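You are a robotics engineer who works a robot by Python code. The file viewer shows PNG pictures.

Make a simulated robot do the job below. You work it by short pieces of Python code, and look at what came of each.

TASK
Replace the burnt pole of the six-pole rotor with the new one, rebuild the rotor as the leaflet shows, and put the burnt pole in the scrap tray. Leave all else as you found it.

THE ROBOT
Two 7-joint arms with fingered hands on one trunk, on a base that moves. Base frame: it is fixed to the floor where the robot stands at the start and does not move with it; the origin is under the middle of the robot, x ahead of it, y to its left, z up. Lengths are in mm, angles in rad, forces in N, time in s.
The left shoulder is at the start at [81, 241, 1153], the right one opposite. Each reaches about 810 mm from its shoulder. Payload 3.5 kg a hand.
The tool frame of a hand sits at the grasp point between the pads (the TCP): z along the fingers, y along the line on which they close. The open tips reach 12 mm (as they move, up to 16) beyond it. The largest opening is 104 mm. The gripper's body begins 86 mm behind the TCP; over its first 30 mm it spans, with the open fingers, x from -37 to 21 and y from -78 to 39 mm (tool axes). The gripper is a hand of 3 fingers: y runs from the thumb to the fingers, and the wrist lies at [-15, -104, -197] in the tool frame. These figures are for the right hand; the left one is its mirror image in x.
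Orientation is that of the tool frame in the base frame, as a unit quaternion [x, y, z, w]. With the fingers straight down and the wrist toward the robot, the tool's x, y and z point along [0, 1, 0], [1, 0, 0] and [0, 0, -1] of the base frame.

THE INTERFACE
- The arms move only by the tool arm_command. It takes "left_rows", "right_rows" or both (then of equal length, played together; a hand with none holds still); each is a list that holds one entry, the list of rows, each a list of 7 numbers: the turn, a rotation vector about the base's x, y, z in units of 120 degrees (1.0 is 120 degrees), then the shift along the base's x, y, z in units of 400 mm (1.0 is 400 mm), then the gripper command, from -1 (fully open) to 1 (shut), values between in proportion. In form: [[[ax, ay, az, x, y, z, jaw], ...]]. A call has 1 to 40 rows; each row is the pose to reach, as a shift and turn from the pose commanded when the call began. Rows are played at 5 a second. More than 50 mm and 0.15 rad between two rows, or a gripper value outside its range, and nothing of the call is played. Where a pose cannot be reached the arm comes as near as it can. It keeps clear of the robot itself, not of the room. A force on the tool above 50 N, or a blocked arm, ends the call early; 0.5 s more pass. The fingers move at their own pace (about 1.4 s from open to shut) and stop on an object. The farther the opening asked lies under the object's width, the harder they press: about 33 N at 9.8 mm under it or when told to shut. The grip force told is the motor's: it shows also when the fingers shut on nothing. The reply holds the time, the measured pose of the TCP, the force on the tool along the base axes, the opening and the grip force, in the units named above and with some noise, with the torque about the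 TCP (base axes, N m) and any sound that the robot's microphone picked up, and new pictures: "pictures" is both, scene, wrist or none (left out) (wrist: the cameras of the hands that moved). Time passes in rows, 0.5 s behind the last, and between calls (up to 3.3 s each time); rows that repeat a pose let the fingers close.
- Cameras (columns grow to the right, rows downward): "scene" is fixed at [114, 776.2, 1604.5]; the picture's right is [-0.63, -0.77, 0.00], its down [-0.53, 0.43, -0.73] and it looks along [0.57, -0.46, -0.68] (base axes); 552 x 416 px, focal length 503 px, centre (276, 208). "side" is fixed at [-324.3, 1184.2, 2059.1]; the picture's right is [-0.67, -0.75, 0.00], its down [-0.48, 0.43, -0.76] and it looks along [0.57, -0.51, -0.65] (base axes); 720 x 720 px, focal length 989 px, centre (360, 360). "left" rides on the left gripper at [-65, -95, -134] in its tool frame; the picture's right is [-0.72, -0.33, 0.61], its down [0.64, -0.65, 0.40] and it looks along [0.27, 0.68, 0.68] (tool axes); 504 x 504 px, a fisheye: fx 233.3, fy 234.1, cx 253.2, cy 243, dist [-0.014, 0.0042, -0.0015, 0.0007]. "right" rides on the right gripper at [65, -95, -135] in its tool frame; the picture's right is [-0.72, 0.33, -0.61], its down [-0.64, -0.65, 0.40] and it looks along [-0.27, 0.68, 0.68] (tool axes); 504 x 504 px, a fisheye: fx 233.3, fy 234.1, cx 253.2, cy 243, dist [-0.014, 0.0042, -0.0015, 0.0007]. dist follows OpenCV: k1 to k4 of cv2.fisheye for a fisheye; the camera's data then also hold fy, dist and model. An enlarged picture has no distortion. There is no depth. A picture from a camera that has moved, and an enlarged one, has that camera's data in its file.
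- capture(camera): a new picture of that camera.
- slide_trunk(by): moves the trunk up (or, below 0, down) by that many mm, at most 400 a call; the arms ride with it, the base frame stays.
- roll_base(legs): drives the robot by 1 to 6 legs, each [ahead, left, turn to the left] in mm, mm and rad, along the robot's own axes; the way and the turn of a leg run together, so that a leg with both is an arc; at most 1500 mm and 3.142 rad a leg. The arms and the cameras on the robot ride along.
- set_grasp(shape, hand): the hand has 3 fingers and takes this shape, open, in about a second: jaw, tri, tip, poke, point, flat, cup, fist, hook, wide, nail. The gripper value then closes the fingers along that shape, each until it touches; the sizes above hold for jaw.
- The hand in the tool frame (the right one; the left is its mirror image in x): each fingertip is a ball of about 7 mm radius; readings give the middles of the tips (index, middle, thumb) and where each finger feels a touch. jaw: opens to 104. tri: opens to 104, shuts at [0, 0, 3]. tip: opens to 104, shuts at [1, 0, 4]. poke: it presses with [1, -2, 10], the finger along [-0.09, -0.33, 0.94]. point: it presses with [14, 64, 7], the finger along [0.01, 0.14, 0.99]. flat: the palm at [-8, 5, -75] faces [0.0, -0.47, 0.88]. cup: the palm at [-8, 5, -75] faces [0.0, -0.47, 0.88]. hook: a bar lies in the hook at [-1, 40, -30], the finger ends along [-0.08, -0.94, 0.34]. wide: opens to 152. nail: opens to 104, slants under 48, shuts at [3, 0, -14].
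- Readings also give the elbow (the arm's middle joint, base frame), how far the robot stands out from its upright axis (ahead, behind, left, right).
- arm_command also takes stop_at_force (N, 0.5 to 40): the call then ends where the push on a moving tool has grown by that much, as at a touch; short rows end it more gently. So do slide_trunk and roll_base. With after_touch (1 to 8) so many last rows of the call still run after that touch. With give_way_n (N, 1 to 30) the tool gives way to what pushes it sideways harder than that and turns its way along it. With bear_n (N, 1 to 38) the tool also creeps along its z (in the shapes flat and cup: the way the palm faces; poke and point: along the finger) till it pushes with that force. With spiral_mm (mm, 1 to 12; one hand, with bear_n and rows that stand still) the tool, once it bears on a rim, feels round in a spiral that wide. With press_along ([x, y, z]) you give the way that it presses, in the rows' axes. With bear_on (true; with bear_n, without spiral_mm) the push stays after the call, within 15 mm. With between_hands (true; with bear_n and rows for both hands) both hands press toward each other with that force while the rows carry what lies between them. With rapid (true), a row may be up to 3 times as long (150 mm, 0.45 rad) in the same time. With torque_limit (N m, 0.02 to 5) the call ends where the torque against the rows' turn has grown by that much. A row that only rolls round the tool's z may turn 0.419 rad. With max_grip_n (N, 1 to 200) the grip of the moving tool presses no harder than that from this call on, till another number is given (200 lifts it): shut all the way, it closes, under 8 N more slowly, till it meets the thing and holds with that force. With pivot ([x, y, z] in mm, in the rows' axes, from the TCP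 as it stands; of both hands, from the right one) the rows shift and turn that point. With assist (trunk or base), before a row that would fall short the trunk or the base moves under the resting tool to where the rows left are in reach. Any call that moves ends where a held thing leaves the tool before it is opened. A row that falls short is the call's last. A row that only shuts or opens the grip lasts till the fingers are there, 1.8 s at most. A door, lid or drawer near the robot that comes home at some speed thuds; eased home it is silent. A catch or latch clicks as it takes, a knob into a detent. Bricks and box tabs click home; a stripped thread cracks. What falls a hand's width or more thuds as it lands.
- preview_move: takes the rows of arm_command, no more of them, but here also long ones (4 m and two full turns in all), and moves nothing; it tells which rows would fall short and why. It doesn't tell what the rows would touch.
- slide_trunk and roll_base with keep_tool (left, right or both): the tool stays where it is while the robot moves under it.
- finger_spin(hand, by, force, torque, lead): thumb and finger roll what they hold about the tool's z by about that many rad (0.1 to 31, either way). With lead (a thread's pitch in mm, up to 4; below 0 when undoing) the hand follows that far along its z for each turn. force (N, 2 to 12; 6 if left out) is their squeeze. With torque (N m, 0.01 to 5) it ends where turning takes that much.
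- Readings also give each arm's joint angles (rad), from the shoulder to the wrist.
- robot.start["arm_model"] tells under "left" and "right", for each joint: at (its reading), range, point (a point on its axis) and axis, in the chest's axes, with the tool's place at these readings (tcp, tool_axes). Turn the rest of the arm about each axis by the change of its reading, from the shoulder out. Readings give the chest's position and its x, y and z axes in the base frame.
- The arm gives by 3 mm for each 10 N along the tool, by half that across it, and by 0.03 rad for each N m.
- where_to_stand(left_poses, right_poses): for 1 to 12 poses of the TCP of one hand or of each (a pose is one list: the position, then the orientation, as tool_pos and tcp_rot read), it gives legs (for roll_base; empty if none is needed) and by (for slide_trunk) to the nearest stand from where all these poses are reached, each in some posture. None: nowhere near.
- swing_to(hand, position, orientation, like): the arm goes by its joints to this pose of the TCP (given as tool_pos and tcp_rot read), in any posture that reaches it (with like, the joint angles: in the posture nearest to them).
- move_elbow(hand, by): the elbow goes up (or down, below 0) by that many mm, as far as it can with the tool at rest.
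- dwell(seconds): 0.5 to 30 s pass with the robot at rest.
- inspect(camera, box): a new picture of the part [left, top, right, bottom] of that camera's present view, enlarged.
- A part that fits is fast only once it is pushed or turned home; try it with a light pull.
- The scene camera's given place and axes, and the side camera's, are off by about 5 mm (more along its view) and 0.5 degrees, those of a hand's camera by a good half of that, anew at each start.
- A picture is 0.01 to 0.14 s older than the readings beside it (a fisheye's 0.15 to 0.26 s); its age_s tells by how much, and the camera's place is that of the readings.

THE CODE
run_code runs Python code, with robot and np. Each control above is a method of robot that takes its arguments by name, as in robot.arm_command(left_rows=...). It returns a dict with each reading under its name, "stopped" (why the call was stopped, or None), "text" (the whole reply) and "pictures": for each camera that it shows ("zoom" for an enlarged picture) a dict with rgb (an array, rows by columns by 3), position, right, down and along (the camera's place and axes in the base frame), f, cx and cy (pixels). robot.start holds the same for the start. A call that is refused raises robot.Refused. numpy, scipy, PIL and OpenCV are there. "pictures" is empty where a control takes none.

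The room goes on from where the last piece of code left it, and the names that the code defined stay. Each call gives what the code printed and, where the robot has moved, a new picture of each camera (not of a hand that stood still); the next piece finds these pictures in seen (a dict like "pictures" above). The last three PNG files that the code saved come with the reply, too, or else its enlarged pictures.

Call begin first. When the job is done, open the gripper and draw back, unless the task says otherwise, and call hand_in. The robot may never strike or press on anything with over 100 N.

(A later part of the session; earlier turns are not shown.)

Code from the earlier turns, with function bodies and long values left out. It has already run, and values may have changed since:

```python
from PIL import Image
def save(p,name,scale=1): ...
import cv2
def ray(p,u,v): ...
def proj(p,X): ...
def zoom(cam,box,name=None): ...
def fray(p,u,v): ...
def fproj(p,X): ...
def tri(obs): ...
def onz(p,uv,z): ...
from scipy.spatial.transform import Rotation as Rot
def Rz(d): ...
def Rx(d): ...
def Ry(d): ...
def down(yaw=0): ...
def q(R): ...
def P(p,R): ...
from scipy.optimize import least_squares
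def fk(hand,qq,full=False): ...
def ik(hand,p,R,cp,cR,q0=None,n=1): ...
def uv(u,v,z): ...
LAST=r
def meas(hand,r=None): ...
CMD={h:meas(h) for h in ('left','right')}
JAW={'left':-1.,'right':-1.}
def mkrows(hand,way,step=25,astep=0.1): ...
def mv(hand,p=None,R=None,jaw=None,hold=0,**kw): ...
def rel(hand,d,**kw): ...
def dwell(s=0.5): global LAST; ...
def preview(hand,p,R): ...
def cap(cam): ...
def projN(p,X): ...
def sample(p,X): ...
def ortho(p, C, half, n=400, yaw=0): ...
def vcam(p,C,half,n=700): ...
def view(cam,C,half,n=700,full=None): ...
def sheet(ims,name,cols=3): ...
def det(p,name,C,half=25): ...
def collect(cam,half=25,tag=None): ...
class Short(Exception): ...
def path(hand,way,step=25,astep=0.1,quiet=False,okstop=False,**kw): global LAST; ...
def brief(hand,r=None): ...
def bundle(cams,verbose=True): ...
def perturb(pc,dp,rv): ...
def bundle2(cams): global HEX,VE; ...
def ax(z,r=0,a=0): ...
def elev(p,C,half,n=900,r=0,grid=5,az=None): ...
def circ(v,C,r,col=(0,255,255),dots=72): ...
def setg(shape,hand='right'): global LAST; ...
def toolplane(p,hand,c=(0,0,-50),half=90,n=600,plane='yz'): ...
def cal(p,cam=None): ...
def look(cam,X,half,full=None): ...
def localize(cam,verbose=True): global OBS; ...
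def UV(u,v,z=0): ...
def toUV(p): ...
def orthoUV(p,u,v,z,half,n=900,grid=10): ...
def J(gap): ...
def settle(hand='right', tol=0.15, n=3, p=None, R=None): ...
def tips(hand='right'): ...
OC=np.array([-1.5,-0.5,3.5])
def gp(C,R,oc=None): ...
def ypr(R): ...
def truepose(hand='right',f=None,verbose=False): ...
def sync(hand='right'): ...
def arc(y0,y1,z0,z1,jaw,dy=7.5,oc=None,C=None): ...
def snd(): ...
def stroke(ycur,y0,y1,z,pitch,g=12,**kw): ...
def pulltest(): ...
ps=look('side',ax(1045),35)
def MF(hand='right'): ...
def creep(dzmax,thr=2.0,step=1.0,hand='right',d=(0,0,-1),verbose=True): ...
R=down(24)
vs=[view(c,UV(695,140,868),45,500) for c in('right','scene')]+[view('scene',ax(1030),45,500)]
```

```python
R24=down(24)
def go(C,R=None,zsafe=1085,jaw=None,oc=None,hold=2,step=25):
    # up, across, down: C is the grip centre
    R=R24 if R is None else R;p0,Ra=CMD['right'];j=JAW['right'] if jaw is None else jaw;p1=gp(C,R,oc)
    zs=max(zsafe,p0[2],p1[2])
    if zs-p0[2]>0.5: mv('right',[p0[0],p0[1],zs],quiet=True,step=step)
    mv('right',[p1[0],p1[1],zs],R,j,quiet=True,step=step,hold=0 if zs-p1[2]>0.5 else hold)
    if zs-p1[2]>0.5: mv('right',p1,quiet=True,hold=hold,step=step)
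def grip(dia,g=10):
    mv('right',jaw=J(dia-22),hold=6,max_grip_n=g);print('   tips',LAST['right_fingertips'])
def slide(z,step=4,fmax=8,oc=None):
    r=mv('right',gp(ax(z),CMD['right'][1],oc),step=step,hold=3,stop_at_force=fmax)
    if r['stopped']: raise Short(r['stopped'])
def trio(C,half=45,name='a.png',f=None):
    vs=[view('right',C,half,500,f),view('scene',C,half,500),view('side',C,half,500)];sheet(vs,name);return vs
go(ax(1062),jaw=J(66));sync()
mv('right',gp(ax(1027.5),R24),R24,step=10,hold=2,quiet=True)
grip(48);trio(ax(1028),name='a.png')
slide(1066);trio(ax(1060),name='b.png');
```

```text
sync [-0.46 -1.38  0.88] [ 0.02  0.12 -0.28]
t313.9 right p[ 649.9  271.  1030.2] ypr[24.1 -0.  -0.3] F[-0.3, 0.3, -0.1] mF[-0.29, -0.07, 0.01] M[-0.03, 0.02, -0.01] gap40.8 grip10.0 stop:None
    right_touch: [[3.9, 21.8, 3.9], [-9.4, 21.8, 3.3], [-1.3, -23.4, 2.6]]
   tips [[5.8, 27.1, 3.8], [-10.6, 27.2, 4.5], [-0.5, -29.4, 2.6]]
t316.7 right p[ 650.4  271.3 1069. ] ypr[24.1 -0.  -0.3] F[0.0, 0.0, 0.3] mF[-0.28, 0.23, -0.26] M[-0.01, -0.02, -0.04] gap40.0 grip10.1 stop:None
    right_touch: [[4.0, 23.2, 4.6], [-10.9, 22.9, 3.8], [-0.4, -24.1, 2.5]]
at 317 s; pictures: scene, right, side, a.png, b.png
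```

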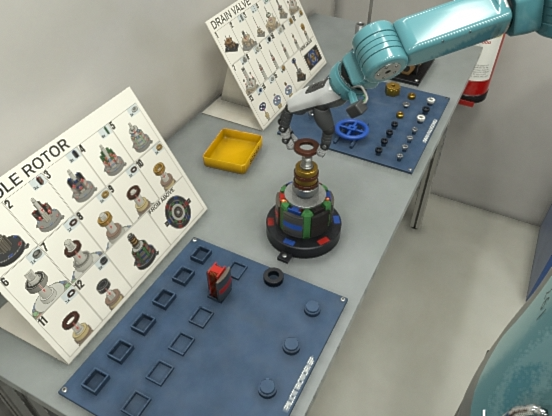

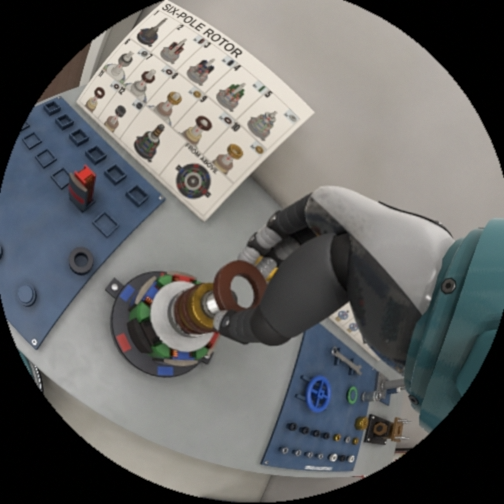

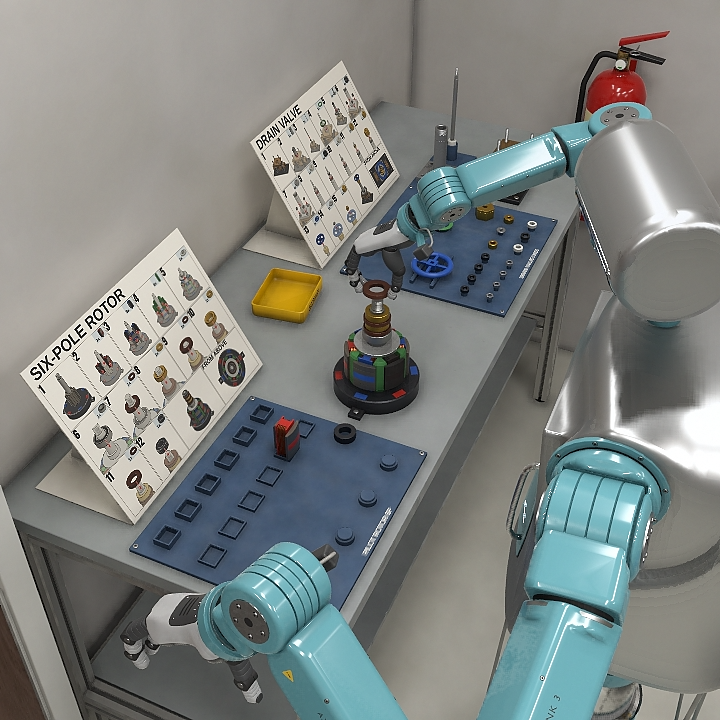

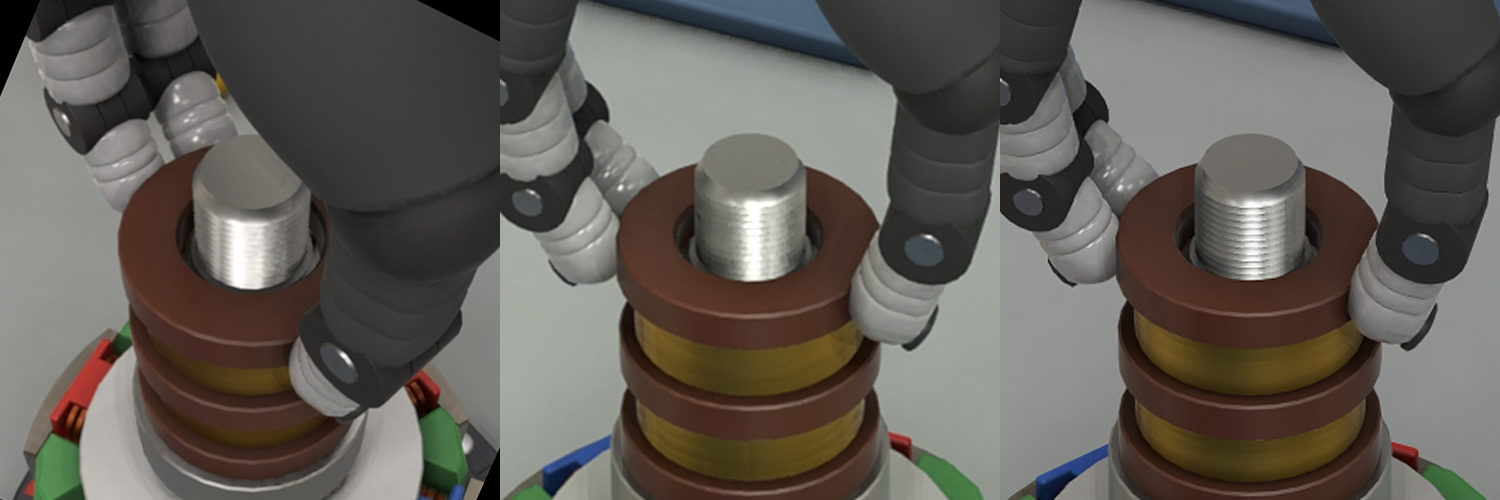

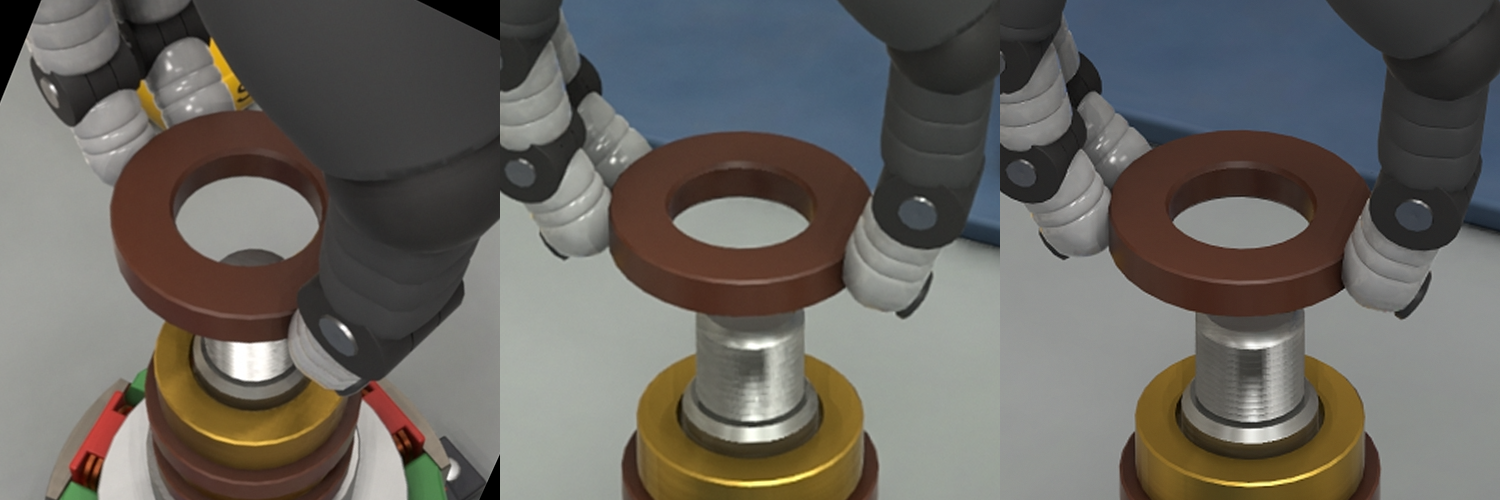

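```python
from scipy.ndimage import map_coordinates
PARTS=dict(washer=(24,13,8),brass=(21,13,12),bearing=(26,12.8,15),nut=(19,10.2,14))
def frame_n(n):
    n=np.array(n,float);n/=np.linalg.norm(n);a=np.cross([0,1.,0],n);a/=np.linalg.norm(a);return a,np.cross(n,a),n
def ringpts(part,c,n,v):
    # c: middle of the ring
    Ro,Ri,H=PARTS[part];a,b,n=frame_n(n);d=v['position']-c;t0=np.arctan2(d@b,d@a);out=[]
    def add(r,h,ts):
        t=t0+np.radians(ts);P=c+h*n+r*(np.cos(t)[:,None]*a+np.sin(t)[:,None]*b);T=-np.sin(t)[:,None]*a+np.cos(t)[:,None]*b;out.append((P,T))
    add(Ro-0.25,H/2-0.15,np.arange(95,266,5.))
    add(Ro-0.25,-H/2+0.15,np.arange(-80,81,5.))
    add(Ri+0.5,H/2-0.1,np.arange(-70,71,7.))
    for s in(-1,1):
        t=t0+s*np.arccos(Ro/np.hypot(d@a,d@b));hs=np.linspace(-H/2+1,H/2-1,6);out.append((c+hs[:,None]*n+Ro*(np.cos(t)*a+np.sin(t)*b),np.tile(n,(6,1))))
    return np.vstack([o[0] for o in out]),np.vstack([o[1] for o in out])
def edgefit(vs,model,x0,prior,ws=(16,10,6,4,3),draw=True):
    x=np.array(x0,float);x00=x.copy();ims=[cv2.GaussianBlur(np.sqrt(v['rgb'].astype(np.float32)+4),(0,0),1.0) for v in vs]
    for w in ws:
        tg=[]
        for v,im in zip(vs,ims):
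            P,T=model(x,v);u=projN(v,P);t=projN(v,P+0.1*T)-u;t/=np.linalg.norm(t,axis=1)[:,None]+1e-9;N=np.c_[-t[:,1],t[:,0]]
            s=np.arange(-w-1,w+1.01,.5);g=0
            for k in(-2,0,2):
                Q=u[:,None]+s[None,:,None]*N[:,None]+k*t[:,None]-.5
                g=g+np.stack([map_coordinates(im[...,ch],[Q[...,1],Q[...,0]],order=1,mode='nearest') for ch in range(3)],-1)/3
            G=np.linalg.norm(g[:,4:]-g[:,:-4],axis=-1);ss=s[2:-2];G2=G*np.exp(-.5*(ss/(w*1.0))**2);i=G2.argmax(1);m=G[np.arange(len(i)),i]
            tg.append((u+ss[i][:,None]*N,N,np.clip(m/0.8,0,1)*(m>0.25)))
        def res(y):
            o=[wt*np.sum((projN(v,model(y,v)[0])-e)*N,1) for v,(e,N,wt) in zip(vs,tg)]
            return np.r_[np.concatenate(o),(y-x00)/prior]
        s_=least_squares(res,x,loss='cauchy',f_scale=max(1,w/4));x=s_.x
    r_=s_.fun[:-len(x)];wt=np.concatenate([t[2] for t in tg]);q_=np.mean((np.abs(r_)<1.2)&(wt>0))
    if draw:
        for v in vs:
            v['rgb']=v['rgb'].copy()
            for a in projN(v,model(x,v)[0]): cv2.circle(v['rgb'],(int((a[0]-.5)*16),int((a[1]-.5)*16)),14,(0,255,0),-1,cv2.LINE_AA,4)
    return x,q_
def ringfit(part,C,name='a.png',cams=('right','scene','side'),tilt=0.05,f=None):
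    f=f or (localize('right',False) if 'right' in cams else None);half=PARTS[part][0]+14
    vs=[view(c,C,half,450,f if c=='right' else None) for c in cams]
    x,q_=edgefit(vs,lambda y,v:ringpts(part,y[:3],[y[3],y[4],1],v),np.r_[C,0,0],np.array([3,3,3,tilt,tilt]))
    if name: sheet(vs,name)
    n=frame_n([x[3],x[4],1])[2];print('ring',part,'d',(x[:3]-C).round(2),'tilt',np.degrees(x[3:]).round(2),'q',round(q_,2))
    return x[:3],n,f
def inhand(part,name='a.png',oc=None,cams=('right','scene','side')):
    f=localize('right',False);t,R=truepose('right',f);print('true-cmd',(t-CMD['right'][0]).round(2),np.degrees(Rot.from_matrix(R@CMD['right'][1].T).as_rotvec()).round(2));CMD['right']=(t,R)
    c,n,_=ringfit(part,t+R@(OC if oc is None else oc),name,cams,f=f);oc=R.T@(c-t);on=R.T@n;print('oc',oc.round(2),'on',on.round(3));return oc,on
oc,on=inhand('washer')
```

```text
true-cmd [ 0.78  1.19 -0.27] [-0.19 -0.03  0.06]
ring washer d [ 0.83 -0.49 -0.17] tilt [ 0.67 -1.78] q 0.83
oc [-2.28  0.06  3.67] on [-0.036 -0.003 -0.999]
at 317 s; pictures: a.png
```

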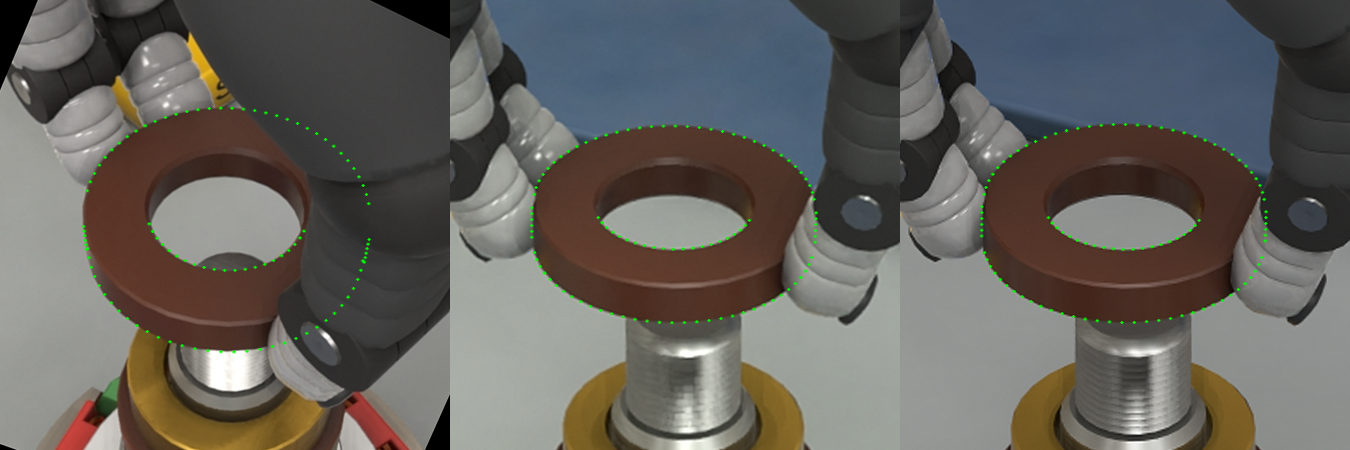

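```python
OC=np.array([-2.2,0,3.5])
def level(R,on):
    n=R@on;a=np.cross(n,[0,0,1.]);s=np.linalg.norm(a)
    return Rot.from_rotvec(a/max(s,1e-9)*np.arcsin(s)).as_matrix()@R
def setdown(part,C,oc,on,R=None,hover=14,name='a.png'):
    R=level(R24 if R is None else R,on);C=np.array(C,float)
    go(C+[0,0,hover],R,oc=oc,hold=3)
    oc,on=inhand(part,name,oc);R=level(CMD['right'][1],on)
    mv('right',gp(C+[0,0,2.5],R,oc),R,step=3,hold=1,quiet=True)
    hit=creep(6,thr=1.5)
    print('rest z',(CMD['right'][0]+R@oc)[2],'want',C[2])
    return hit and abs((CMD['right'][0]+R@oc)[2]-C[2])<2.2
def release(dia,up=30):
    mv('right',jaw=J(dia+14),hold=4,quiet=True);rel('right',[0,0,up],step=10,hold=1,quiet=True)
PEG=[UV(601.45,168.6+85*k,871) for k in range(3)]
ok=setdown('washer',PEG[2],oc,on);print(ok)
if ok: release(48);ringfit('washer',PEG[2],'b.png')
```

```text
true-cmd [-0.58 -0.92  0.3 ] [ 0.05 -0.12  0.25]
ring washer d [-0.16  0.16  0.08] tilt [-0.71  1.28] q 0.74
oc [-2.08 -0.03  3.58] on [-0.011 -0.003 -1.   ]
creep True f0 [-0.02  0.13  0.06] [(876.1, [0.0, -0.1, -0.1]), (875.1, [0.2, -0.4, -0.6]), (874.1, [-0.0, 0.3, 0.5]), (873.1, [0.1, -0.4, 2.3])] []
rest z 869.4999999999999 want 870.9999999999999
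True
ring washer d [ 0.5   0.13 -0.05] tilt [ 0.39 -0.24] q 0.88
at 332 s; pictures: scene, right, side, a.png, b.png
```

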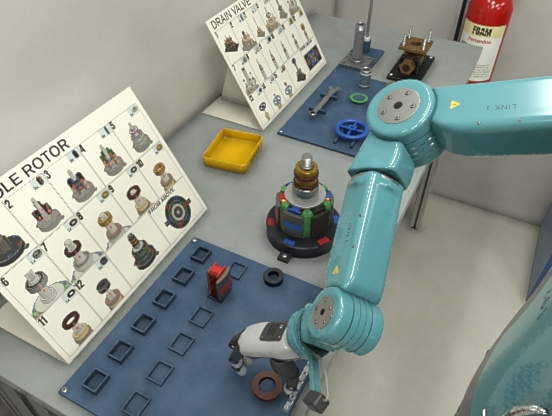

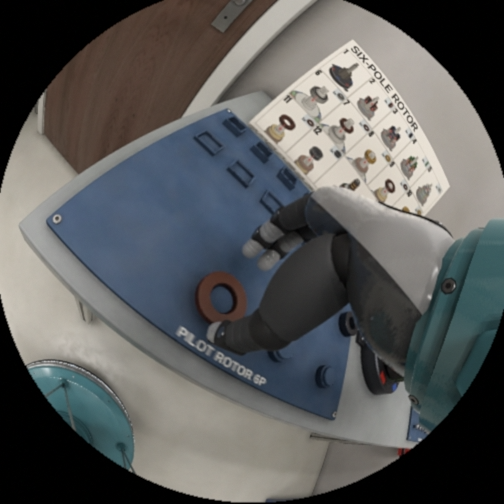

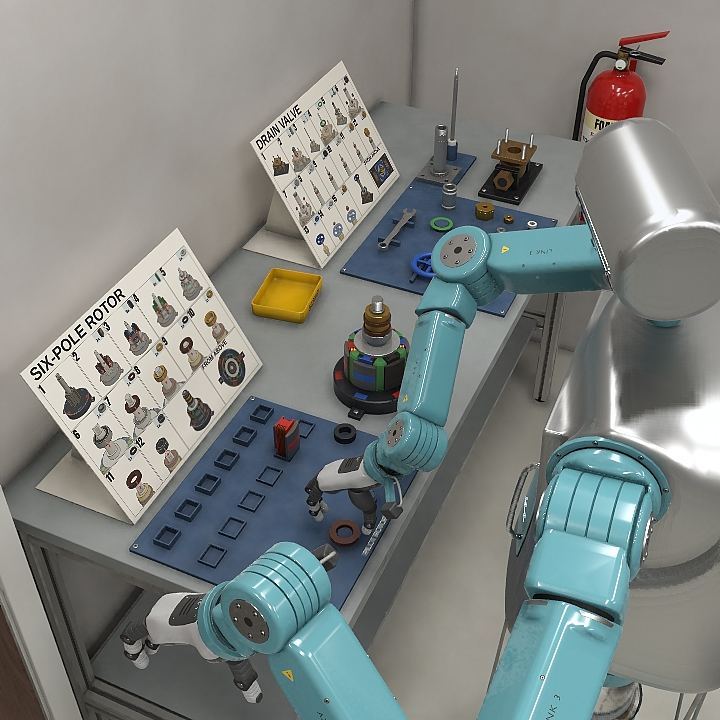

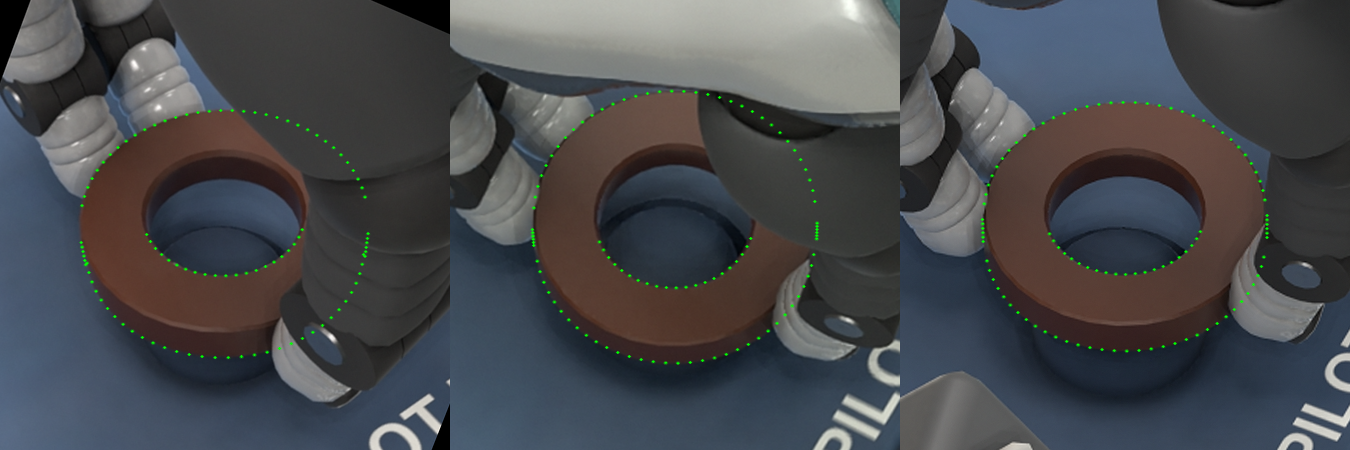

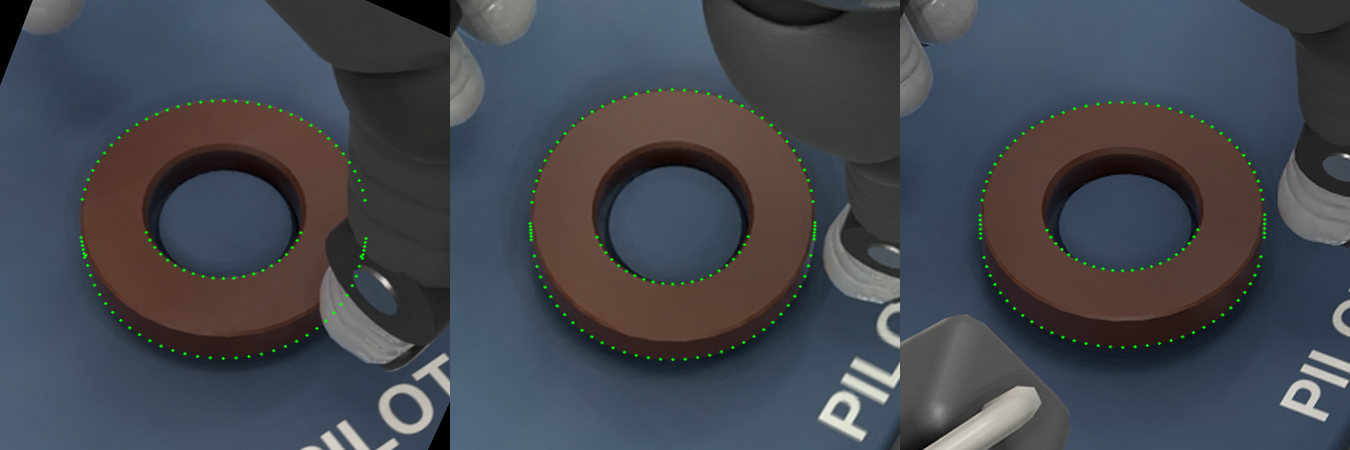

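```python
POS={'nut':UV(695,140,865),'W3':PEG[2]}
def takeoff(part,zmid,above,g=10):
    # above: how far the tips' middles stand over the part's middle
    dia=2*PARTS[part][0];oc=OC+[0,0,above]
    go(ax(1062),jaw=J(max(dia+16,64)));sync()
    mv('right',gp(ax(zmid),R24,oc),R24,step=10,hold=2,stop_at_force=6,quiet=True)
    if LAST['stopped']: raise Short('touch')
    grip(dia,g);slide(1066,oc=oc)
    return inhand(part,'a.png',oc)
oc,on=takeoff('brass',1017.3,2.8)
C=UV(682,405,864);ok=setdown('brass',C,oc,on,name='b.png');print(ok)
if ok: release(42);POS['B2']=ringfit('brass',C,'c.png')[0]
```

```text
sync [ 0.16  0.8  -0.89] [-0.12  0.04 -0.22]
t342.9 right p[ 649.3  272.4 1024.3] ypr[24.3  0.  -0.2] F[0.7, 0.0, 2.3] mF[0.15, 0.1, 0.88] M[-0.02, 0.01, -0.01] gap33.0 grip7.2 stop:None
    right_touch: [[4.3, 18.7, 3.6], [-9.8, 18.5, 4.1], [-0.4, -22.4, 4.0]]
   tips [[6.2, 23.2, 4.5], [-10.7, 24.0, 3.7], [-0.6, -27.2, 2.5]]
t346.3 right p[ 648.1  271.8 1073.5] ypr[24.3  0.  -0.2] F[0.7, -0.1, -1.0] mF[-0.03, -0.27, -1.02] M[0.0, -0.03, -0.05] gap34.9 grip9.9 stop:None
    right_touch: [[3.7, 18.2, 4.3], [-10.4, 19.8, 4.7], [-0.9, -22.5, 2.6]]
true-cmd [ 0.08 -0.39  0.79] [-0.02  0.1   0.33]
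ring brass d [-0.29 -0.71 -2.35] tilt [ 0.23 -0.02] q 0.79
oc [-2.73 -0.55  8.65] on [-0.002  0.002 -1.   ]
true-cmd [-0.32  0.16  1.01] [ 0.27 -0.06 -0.22]
ring brass d [-0.23 -0.09  0.85] tilt [ 0.97 -0.16] q 0.57
oc [-2.71 -0.79  7.81] on [-0.007  0.019 -1.   ]
creep True f0 [-0.25 -0.09 -1.05] [(873.3, [0.3, 0.5, 0.6]), (872.3, [0.9, 0.4, 1.6])] []
rest z 864.4999999999999 want 863.9999999999999
True
ring brass d [-0.24  0.23  0.78] tilt [ 1.15 -0.52] q 0.63
at 360 s; pictures: scene, right, side, a.png, b.png, c.png
```

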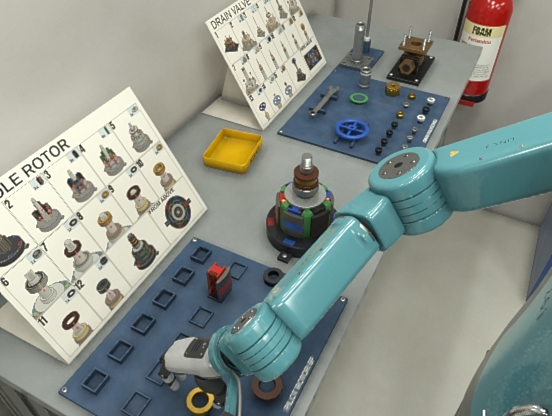

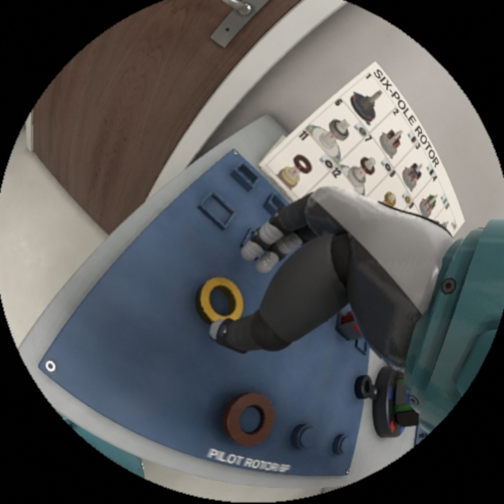

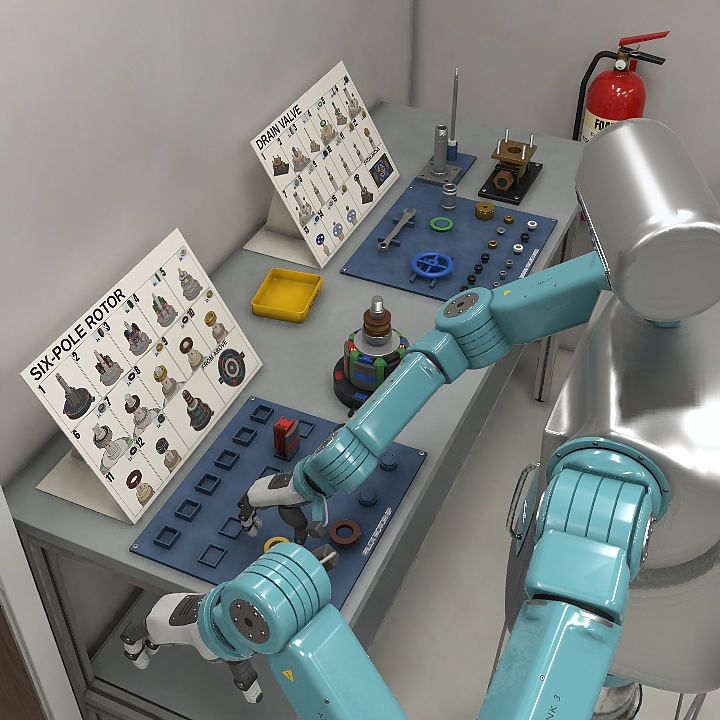

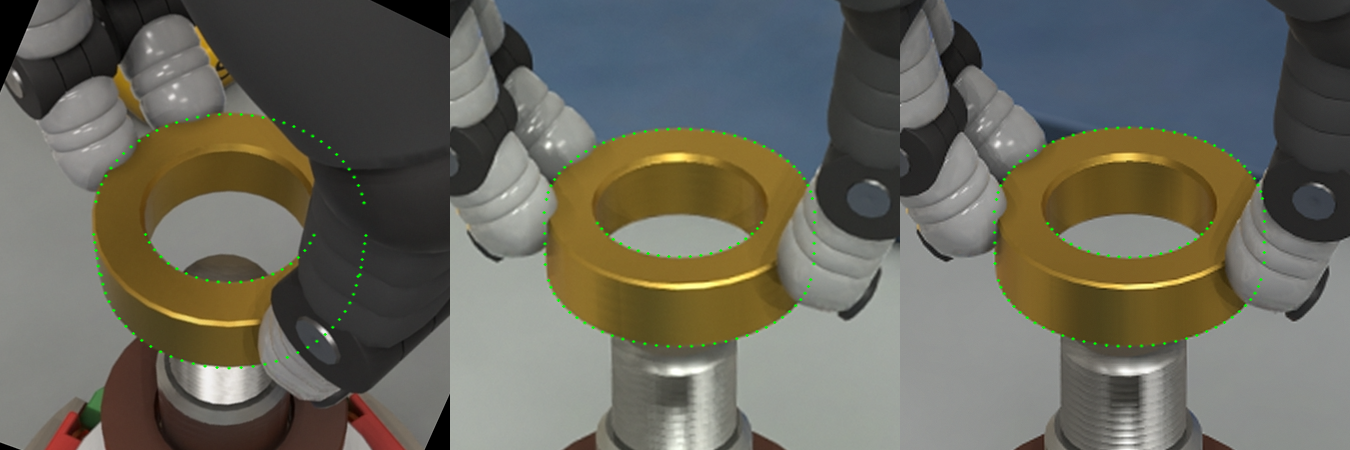

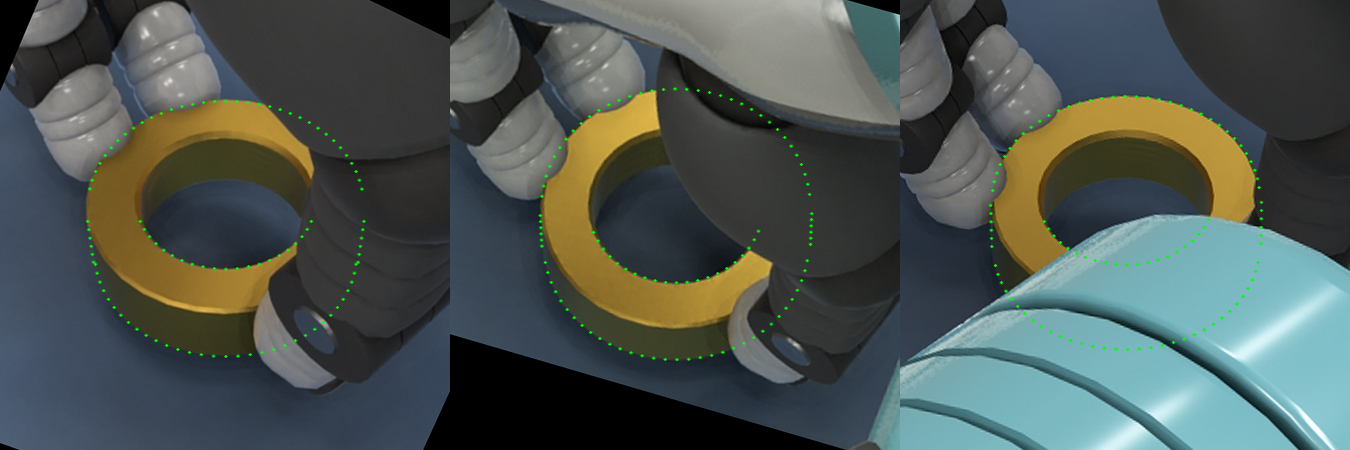

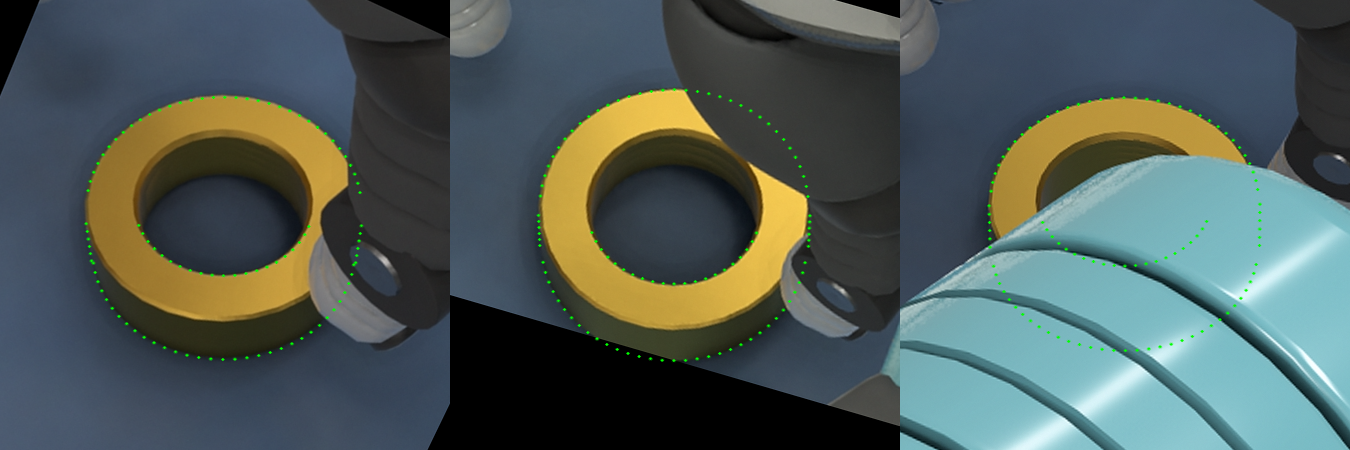

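```python
def grip(dia,g=10):
    mv('right',jaw=J(dia-24),hold=10,max_grip_n=g);print('   tips',LAST['right_fingertips'])
oc,on=takeoff('washer',1007.3,0.0)
ok=setdown('washer',PEG[1],oc,on,name='b.png');print(ok)
if ok: release(48);POS['W2']=ringfit('washer',PEG[1],'c.png')[0]
```

```text
sync [ 0.58 -0.28 -1.35] [-0.21 -0.34 -0.17]
t372.2 right p[ 649.1  272.3 1011.7] ypr[24.2 -0.2 -0. ] F[-0.6, -0.4, -0.6] mF[-0.04, -0.06, 0.04] M[0.0, -0.01, -0.02] gap39.1 grip9.6 stop:None
    right_touch: [[3.8, 21.8, 3.3], [-10.2, 23.9, 4.1], [-1.1, -24.5, 4.4]]
   tips [[6.7, 26.5, 4.4], [-11.1, 28.2, 3.7], [0.0, -28.2, 2.9]]
t376.0 right p[ 649.9  272.7 1069.1] ypr[24.2 -0.2 -0. ] F[0.3, -0.8, -0.2] mF[-0.02, 0.02, -0.19] M[0.02, 0.02, 0.03] gap40.9 grip10.1 stop:None
    right_touch: [[4.0, 21.2, 3.8], [-9.9, 22.0, 4.1], [-1.8, -24.6, 3.2]]
true-cmd [ 0.09  0.52 -0.03] [0.04 0.04 0.31]
ring washer d [ 0.34 -1.68 -1.02] tilt [0.18 0.22] q 0.76
oc [-3.87 -0.38  4.52] on [ 0.003  0.004 -1.   ]
true-cmd [-0.19 -0.53 -0.18] [-0.19  0.14 -0.13]
ring washer d [ 0.32  0.24 -0.56] tilt [ 0.16 -0.47] q 0.75
oc [-3.78  0.    5.08] on [-0.008 -0.    -1.   ]
creep True f0 [ 0.15 -0.05  0.  ] [(877.6, [-0.1, 0.2, -0.4]), (876.6, [0.1, 0.3, 0.1]), (875.6, [-0.2, -0.4, 0.6]), (874.6, [-0.0, -0.3, 1.8])] []
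rest z 869.4999999999999 want 870.9999999999999
True
ring washer d [-0.29  0.55  0.12] tilt [ 0.24 -0.34] q 0.89
at 391 s; pictures: scene, right, side, a.png, b.png, c.png
```

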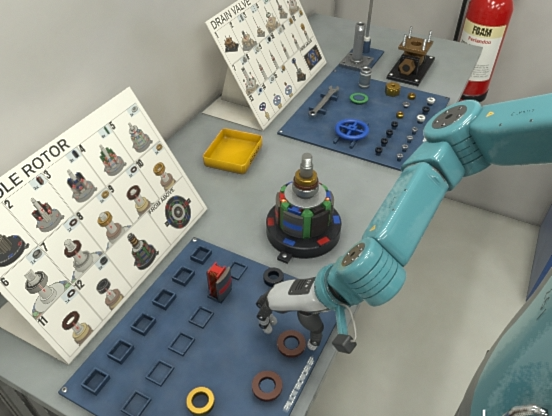

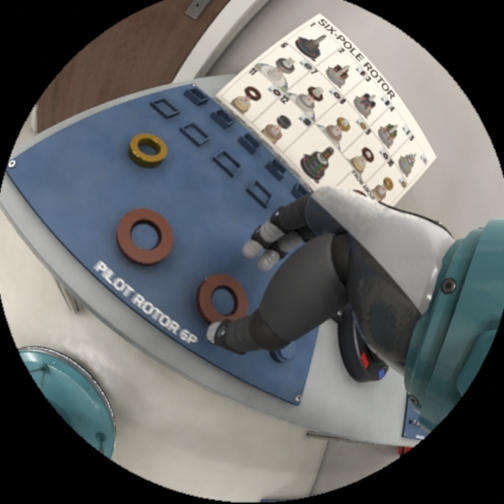

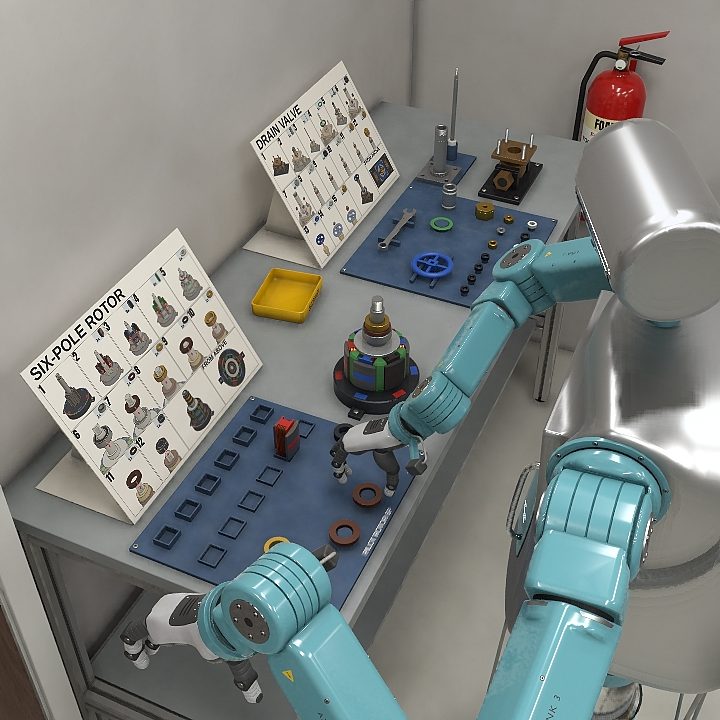

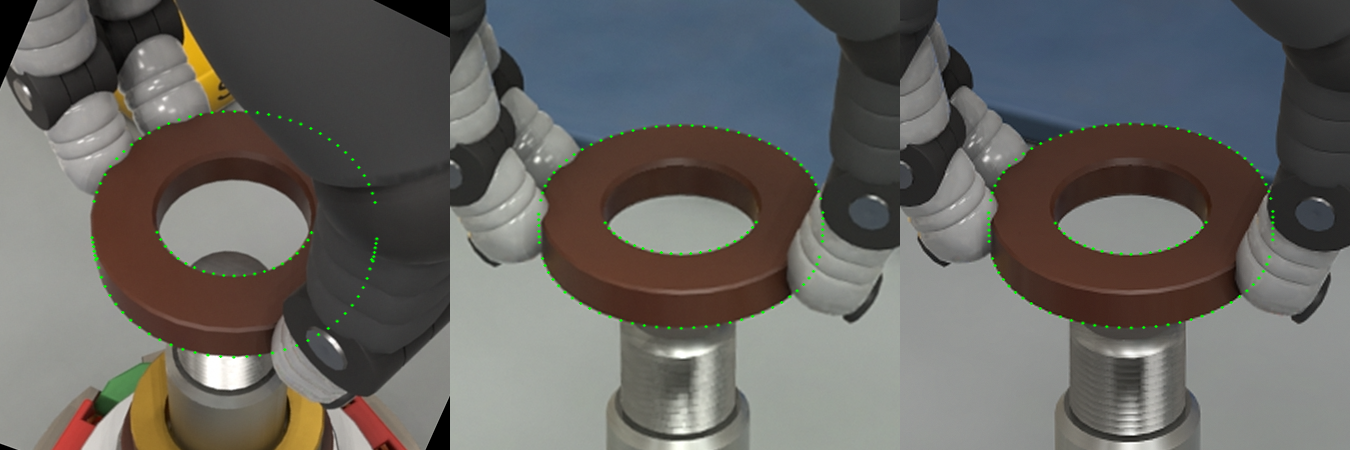

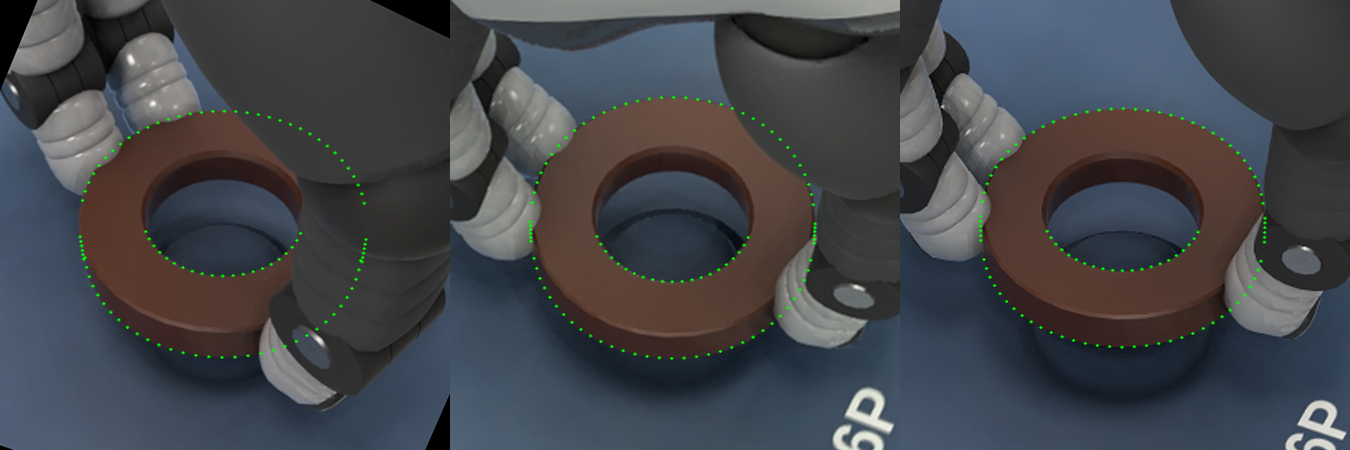

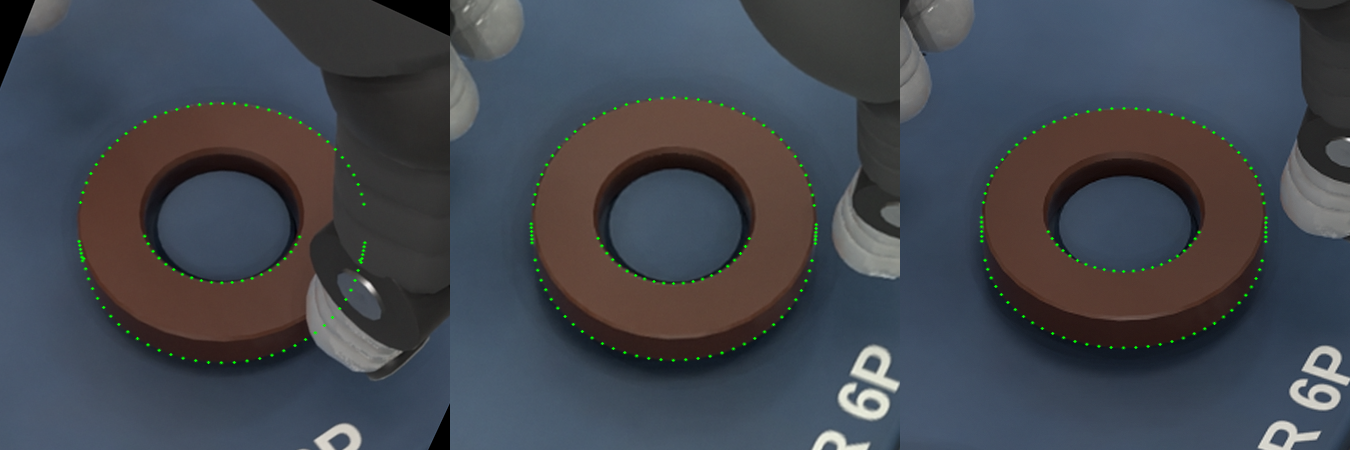

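```python
assert ok and 'W2' in POS
oc,on=takeoff('brass',997.3,1.6,g=12)
C=UV(682,343,864);ok=setdown('brass',C,oc,on,name='b.png');print(ok)
if ok: release(42);POS['B1']=ringfit('brass',C,'c.png')[0]
```

```text
sync [-0.12 -0.14  0.98] [ 0.07 -0.04 -0.22]
t401.9 right p[ 649.4  271.3 1002.2] ypr[24.3 -0.2 -0. ] F[1.6, 1.2, -0.3] mF[0.84, 0.54, 0.14] M[0.01, -0.03, 0.01] gap33.2 grip11.8 stop:None
    right_touch: [[5.5, 17.3, 4.5], [-9.7, 19.7, 6.1], [-0.9, -21.1, 3.2]]
   tips [[6.6, 22.5, 3.8], [-11.2, 24.2, 3.7], [0.4, -26.2, 3.0]]
t406.3 right p[ 648.9  271.9 1070.1] ypr[24.3 -0.1  0.1] F[1.0, 0.6, -1.7] mF[-0.11, -0.34, -0.96] M[0.02, -0.03, -0.03] gap32.7 grip11.7 stop:None
    right_touch: [[4.5, 17.7, 4.0], [-9.7, 18.4, 3.5], [0.7, -22.0, 2.6]]
true-cmd [-0.09  0.67 -0.29] [0.13 0.13 0.27]
ring brass d [-0.   -1.45  0.19] tilt [ 0.2  -0.59] q 0.76
oc [-3.52 -0.6   4.91] on [-0.008 -0.002 -1.   ]
true-cmd [ 0.58 -0.3  -0.05] [ 0.15 -0.21  0.28]
ring brass d [0.02 0.29 0.28] tilt [0.82 0.  ] q 0.67
oc [-3.27 -0.46  4.63] on [-0.013  0.015 -1.   ]
creep True f0 [ 0.08 -0.1  -0.97] [(870.1, [0.4, -0.1, 1.2]), (869.1, [0.4, -0.7, 3.3])] []
rest z 864.4999999999999 want 863.9999999999999
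True
ring brass d [ 2.5   0.48 -0.17] tilt [ 0.53 -0.22] q 0.66
at 420 s; pictures: scene, right, side, a.png, b.png, c.png
```

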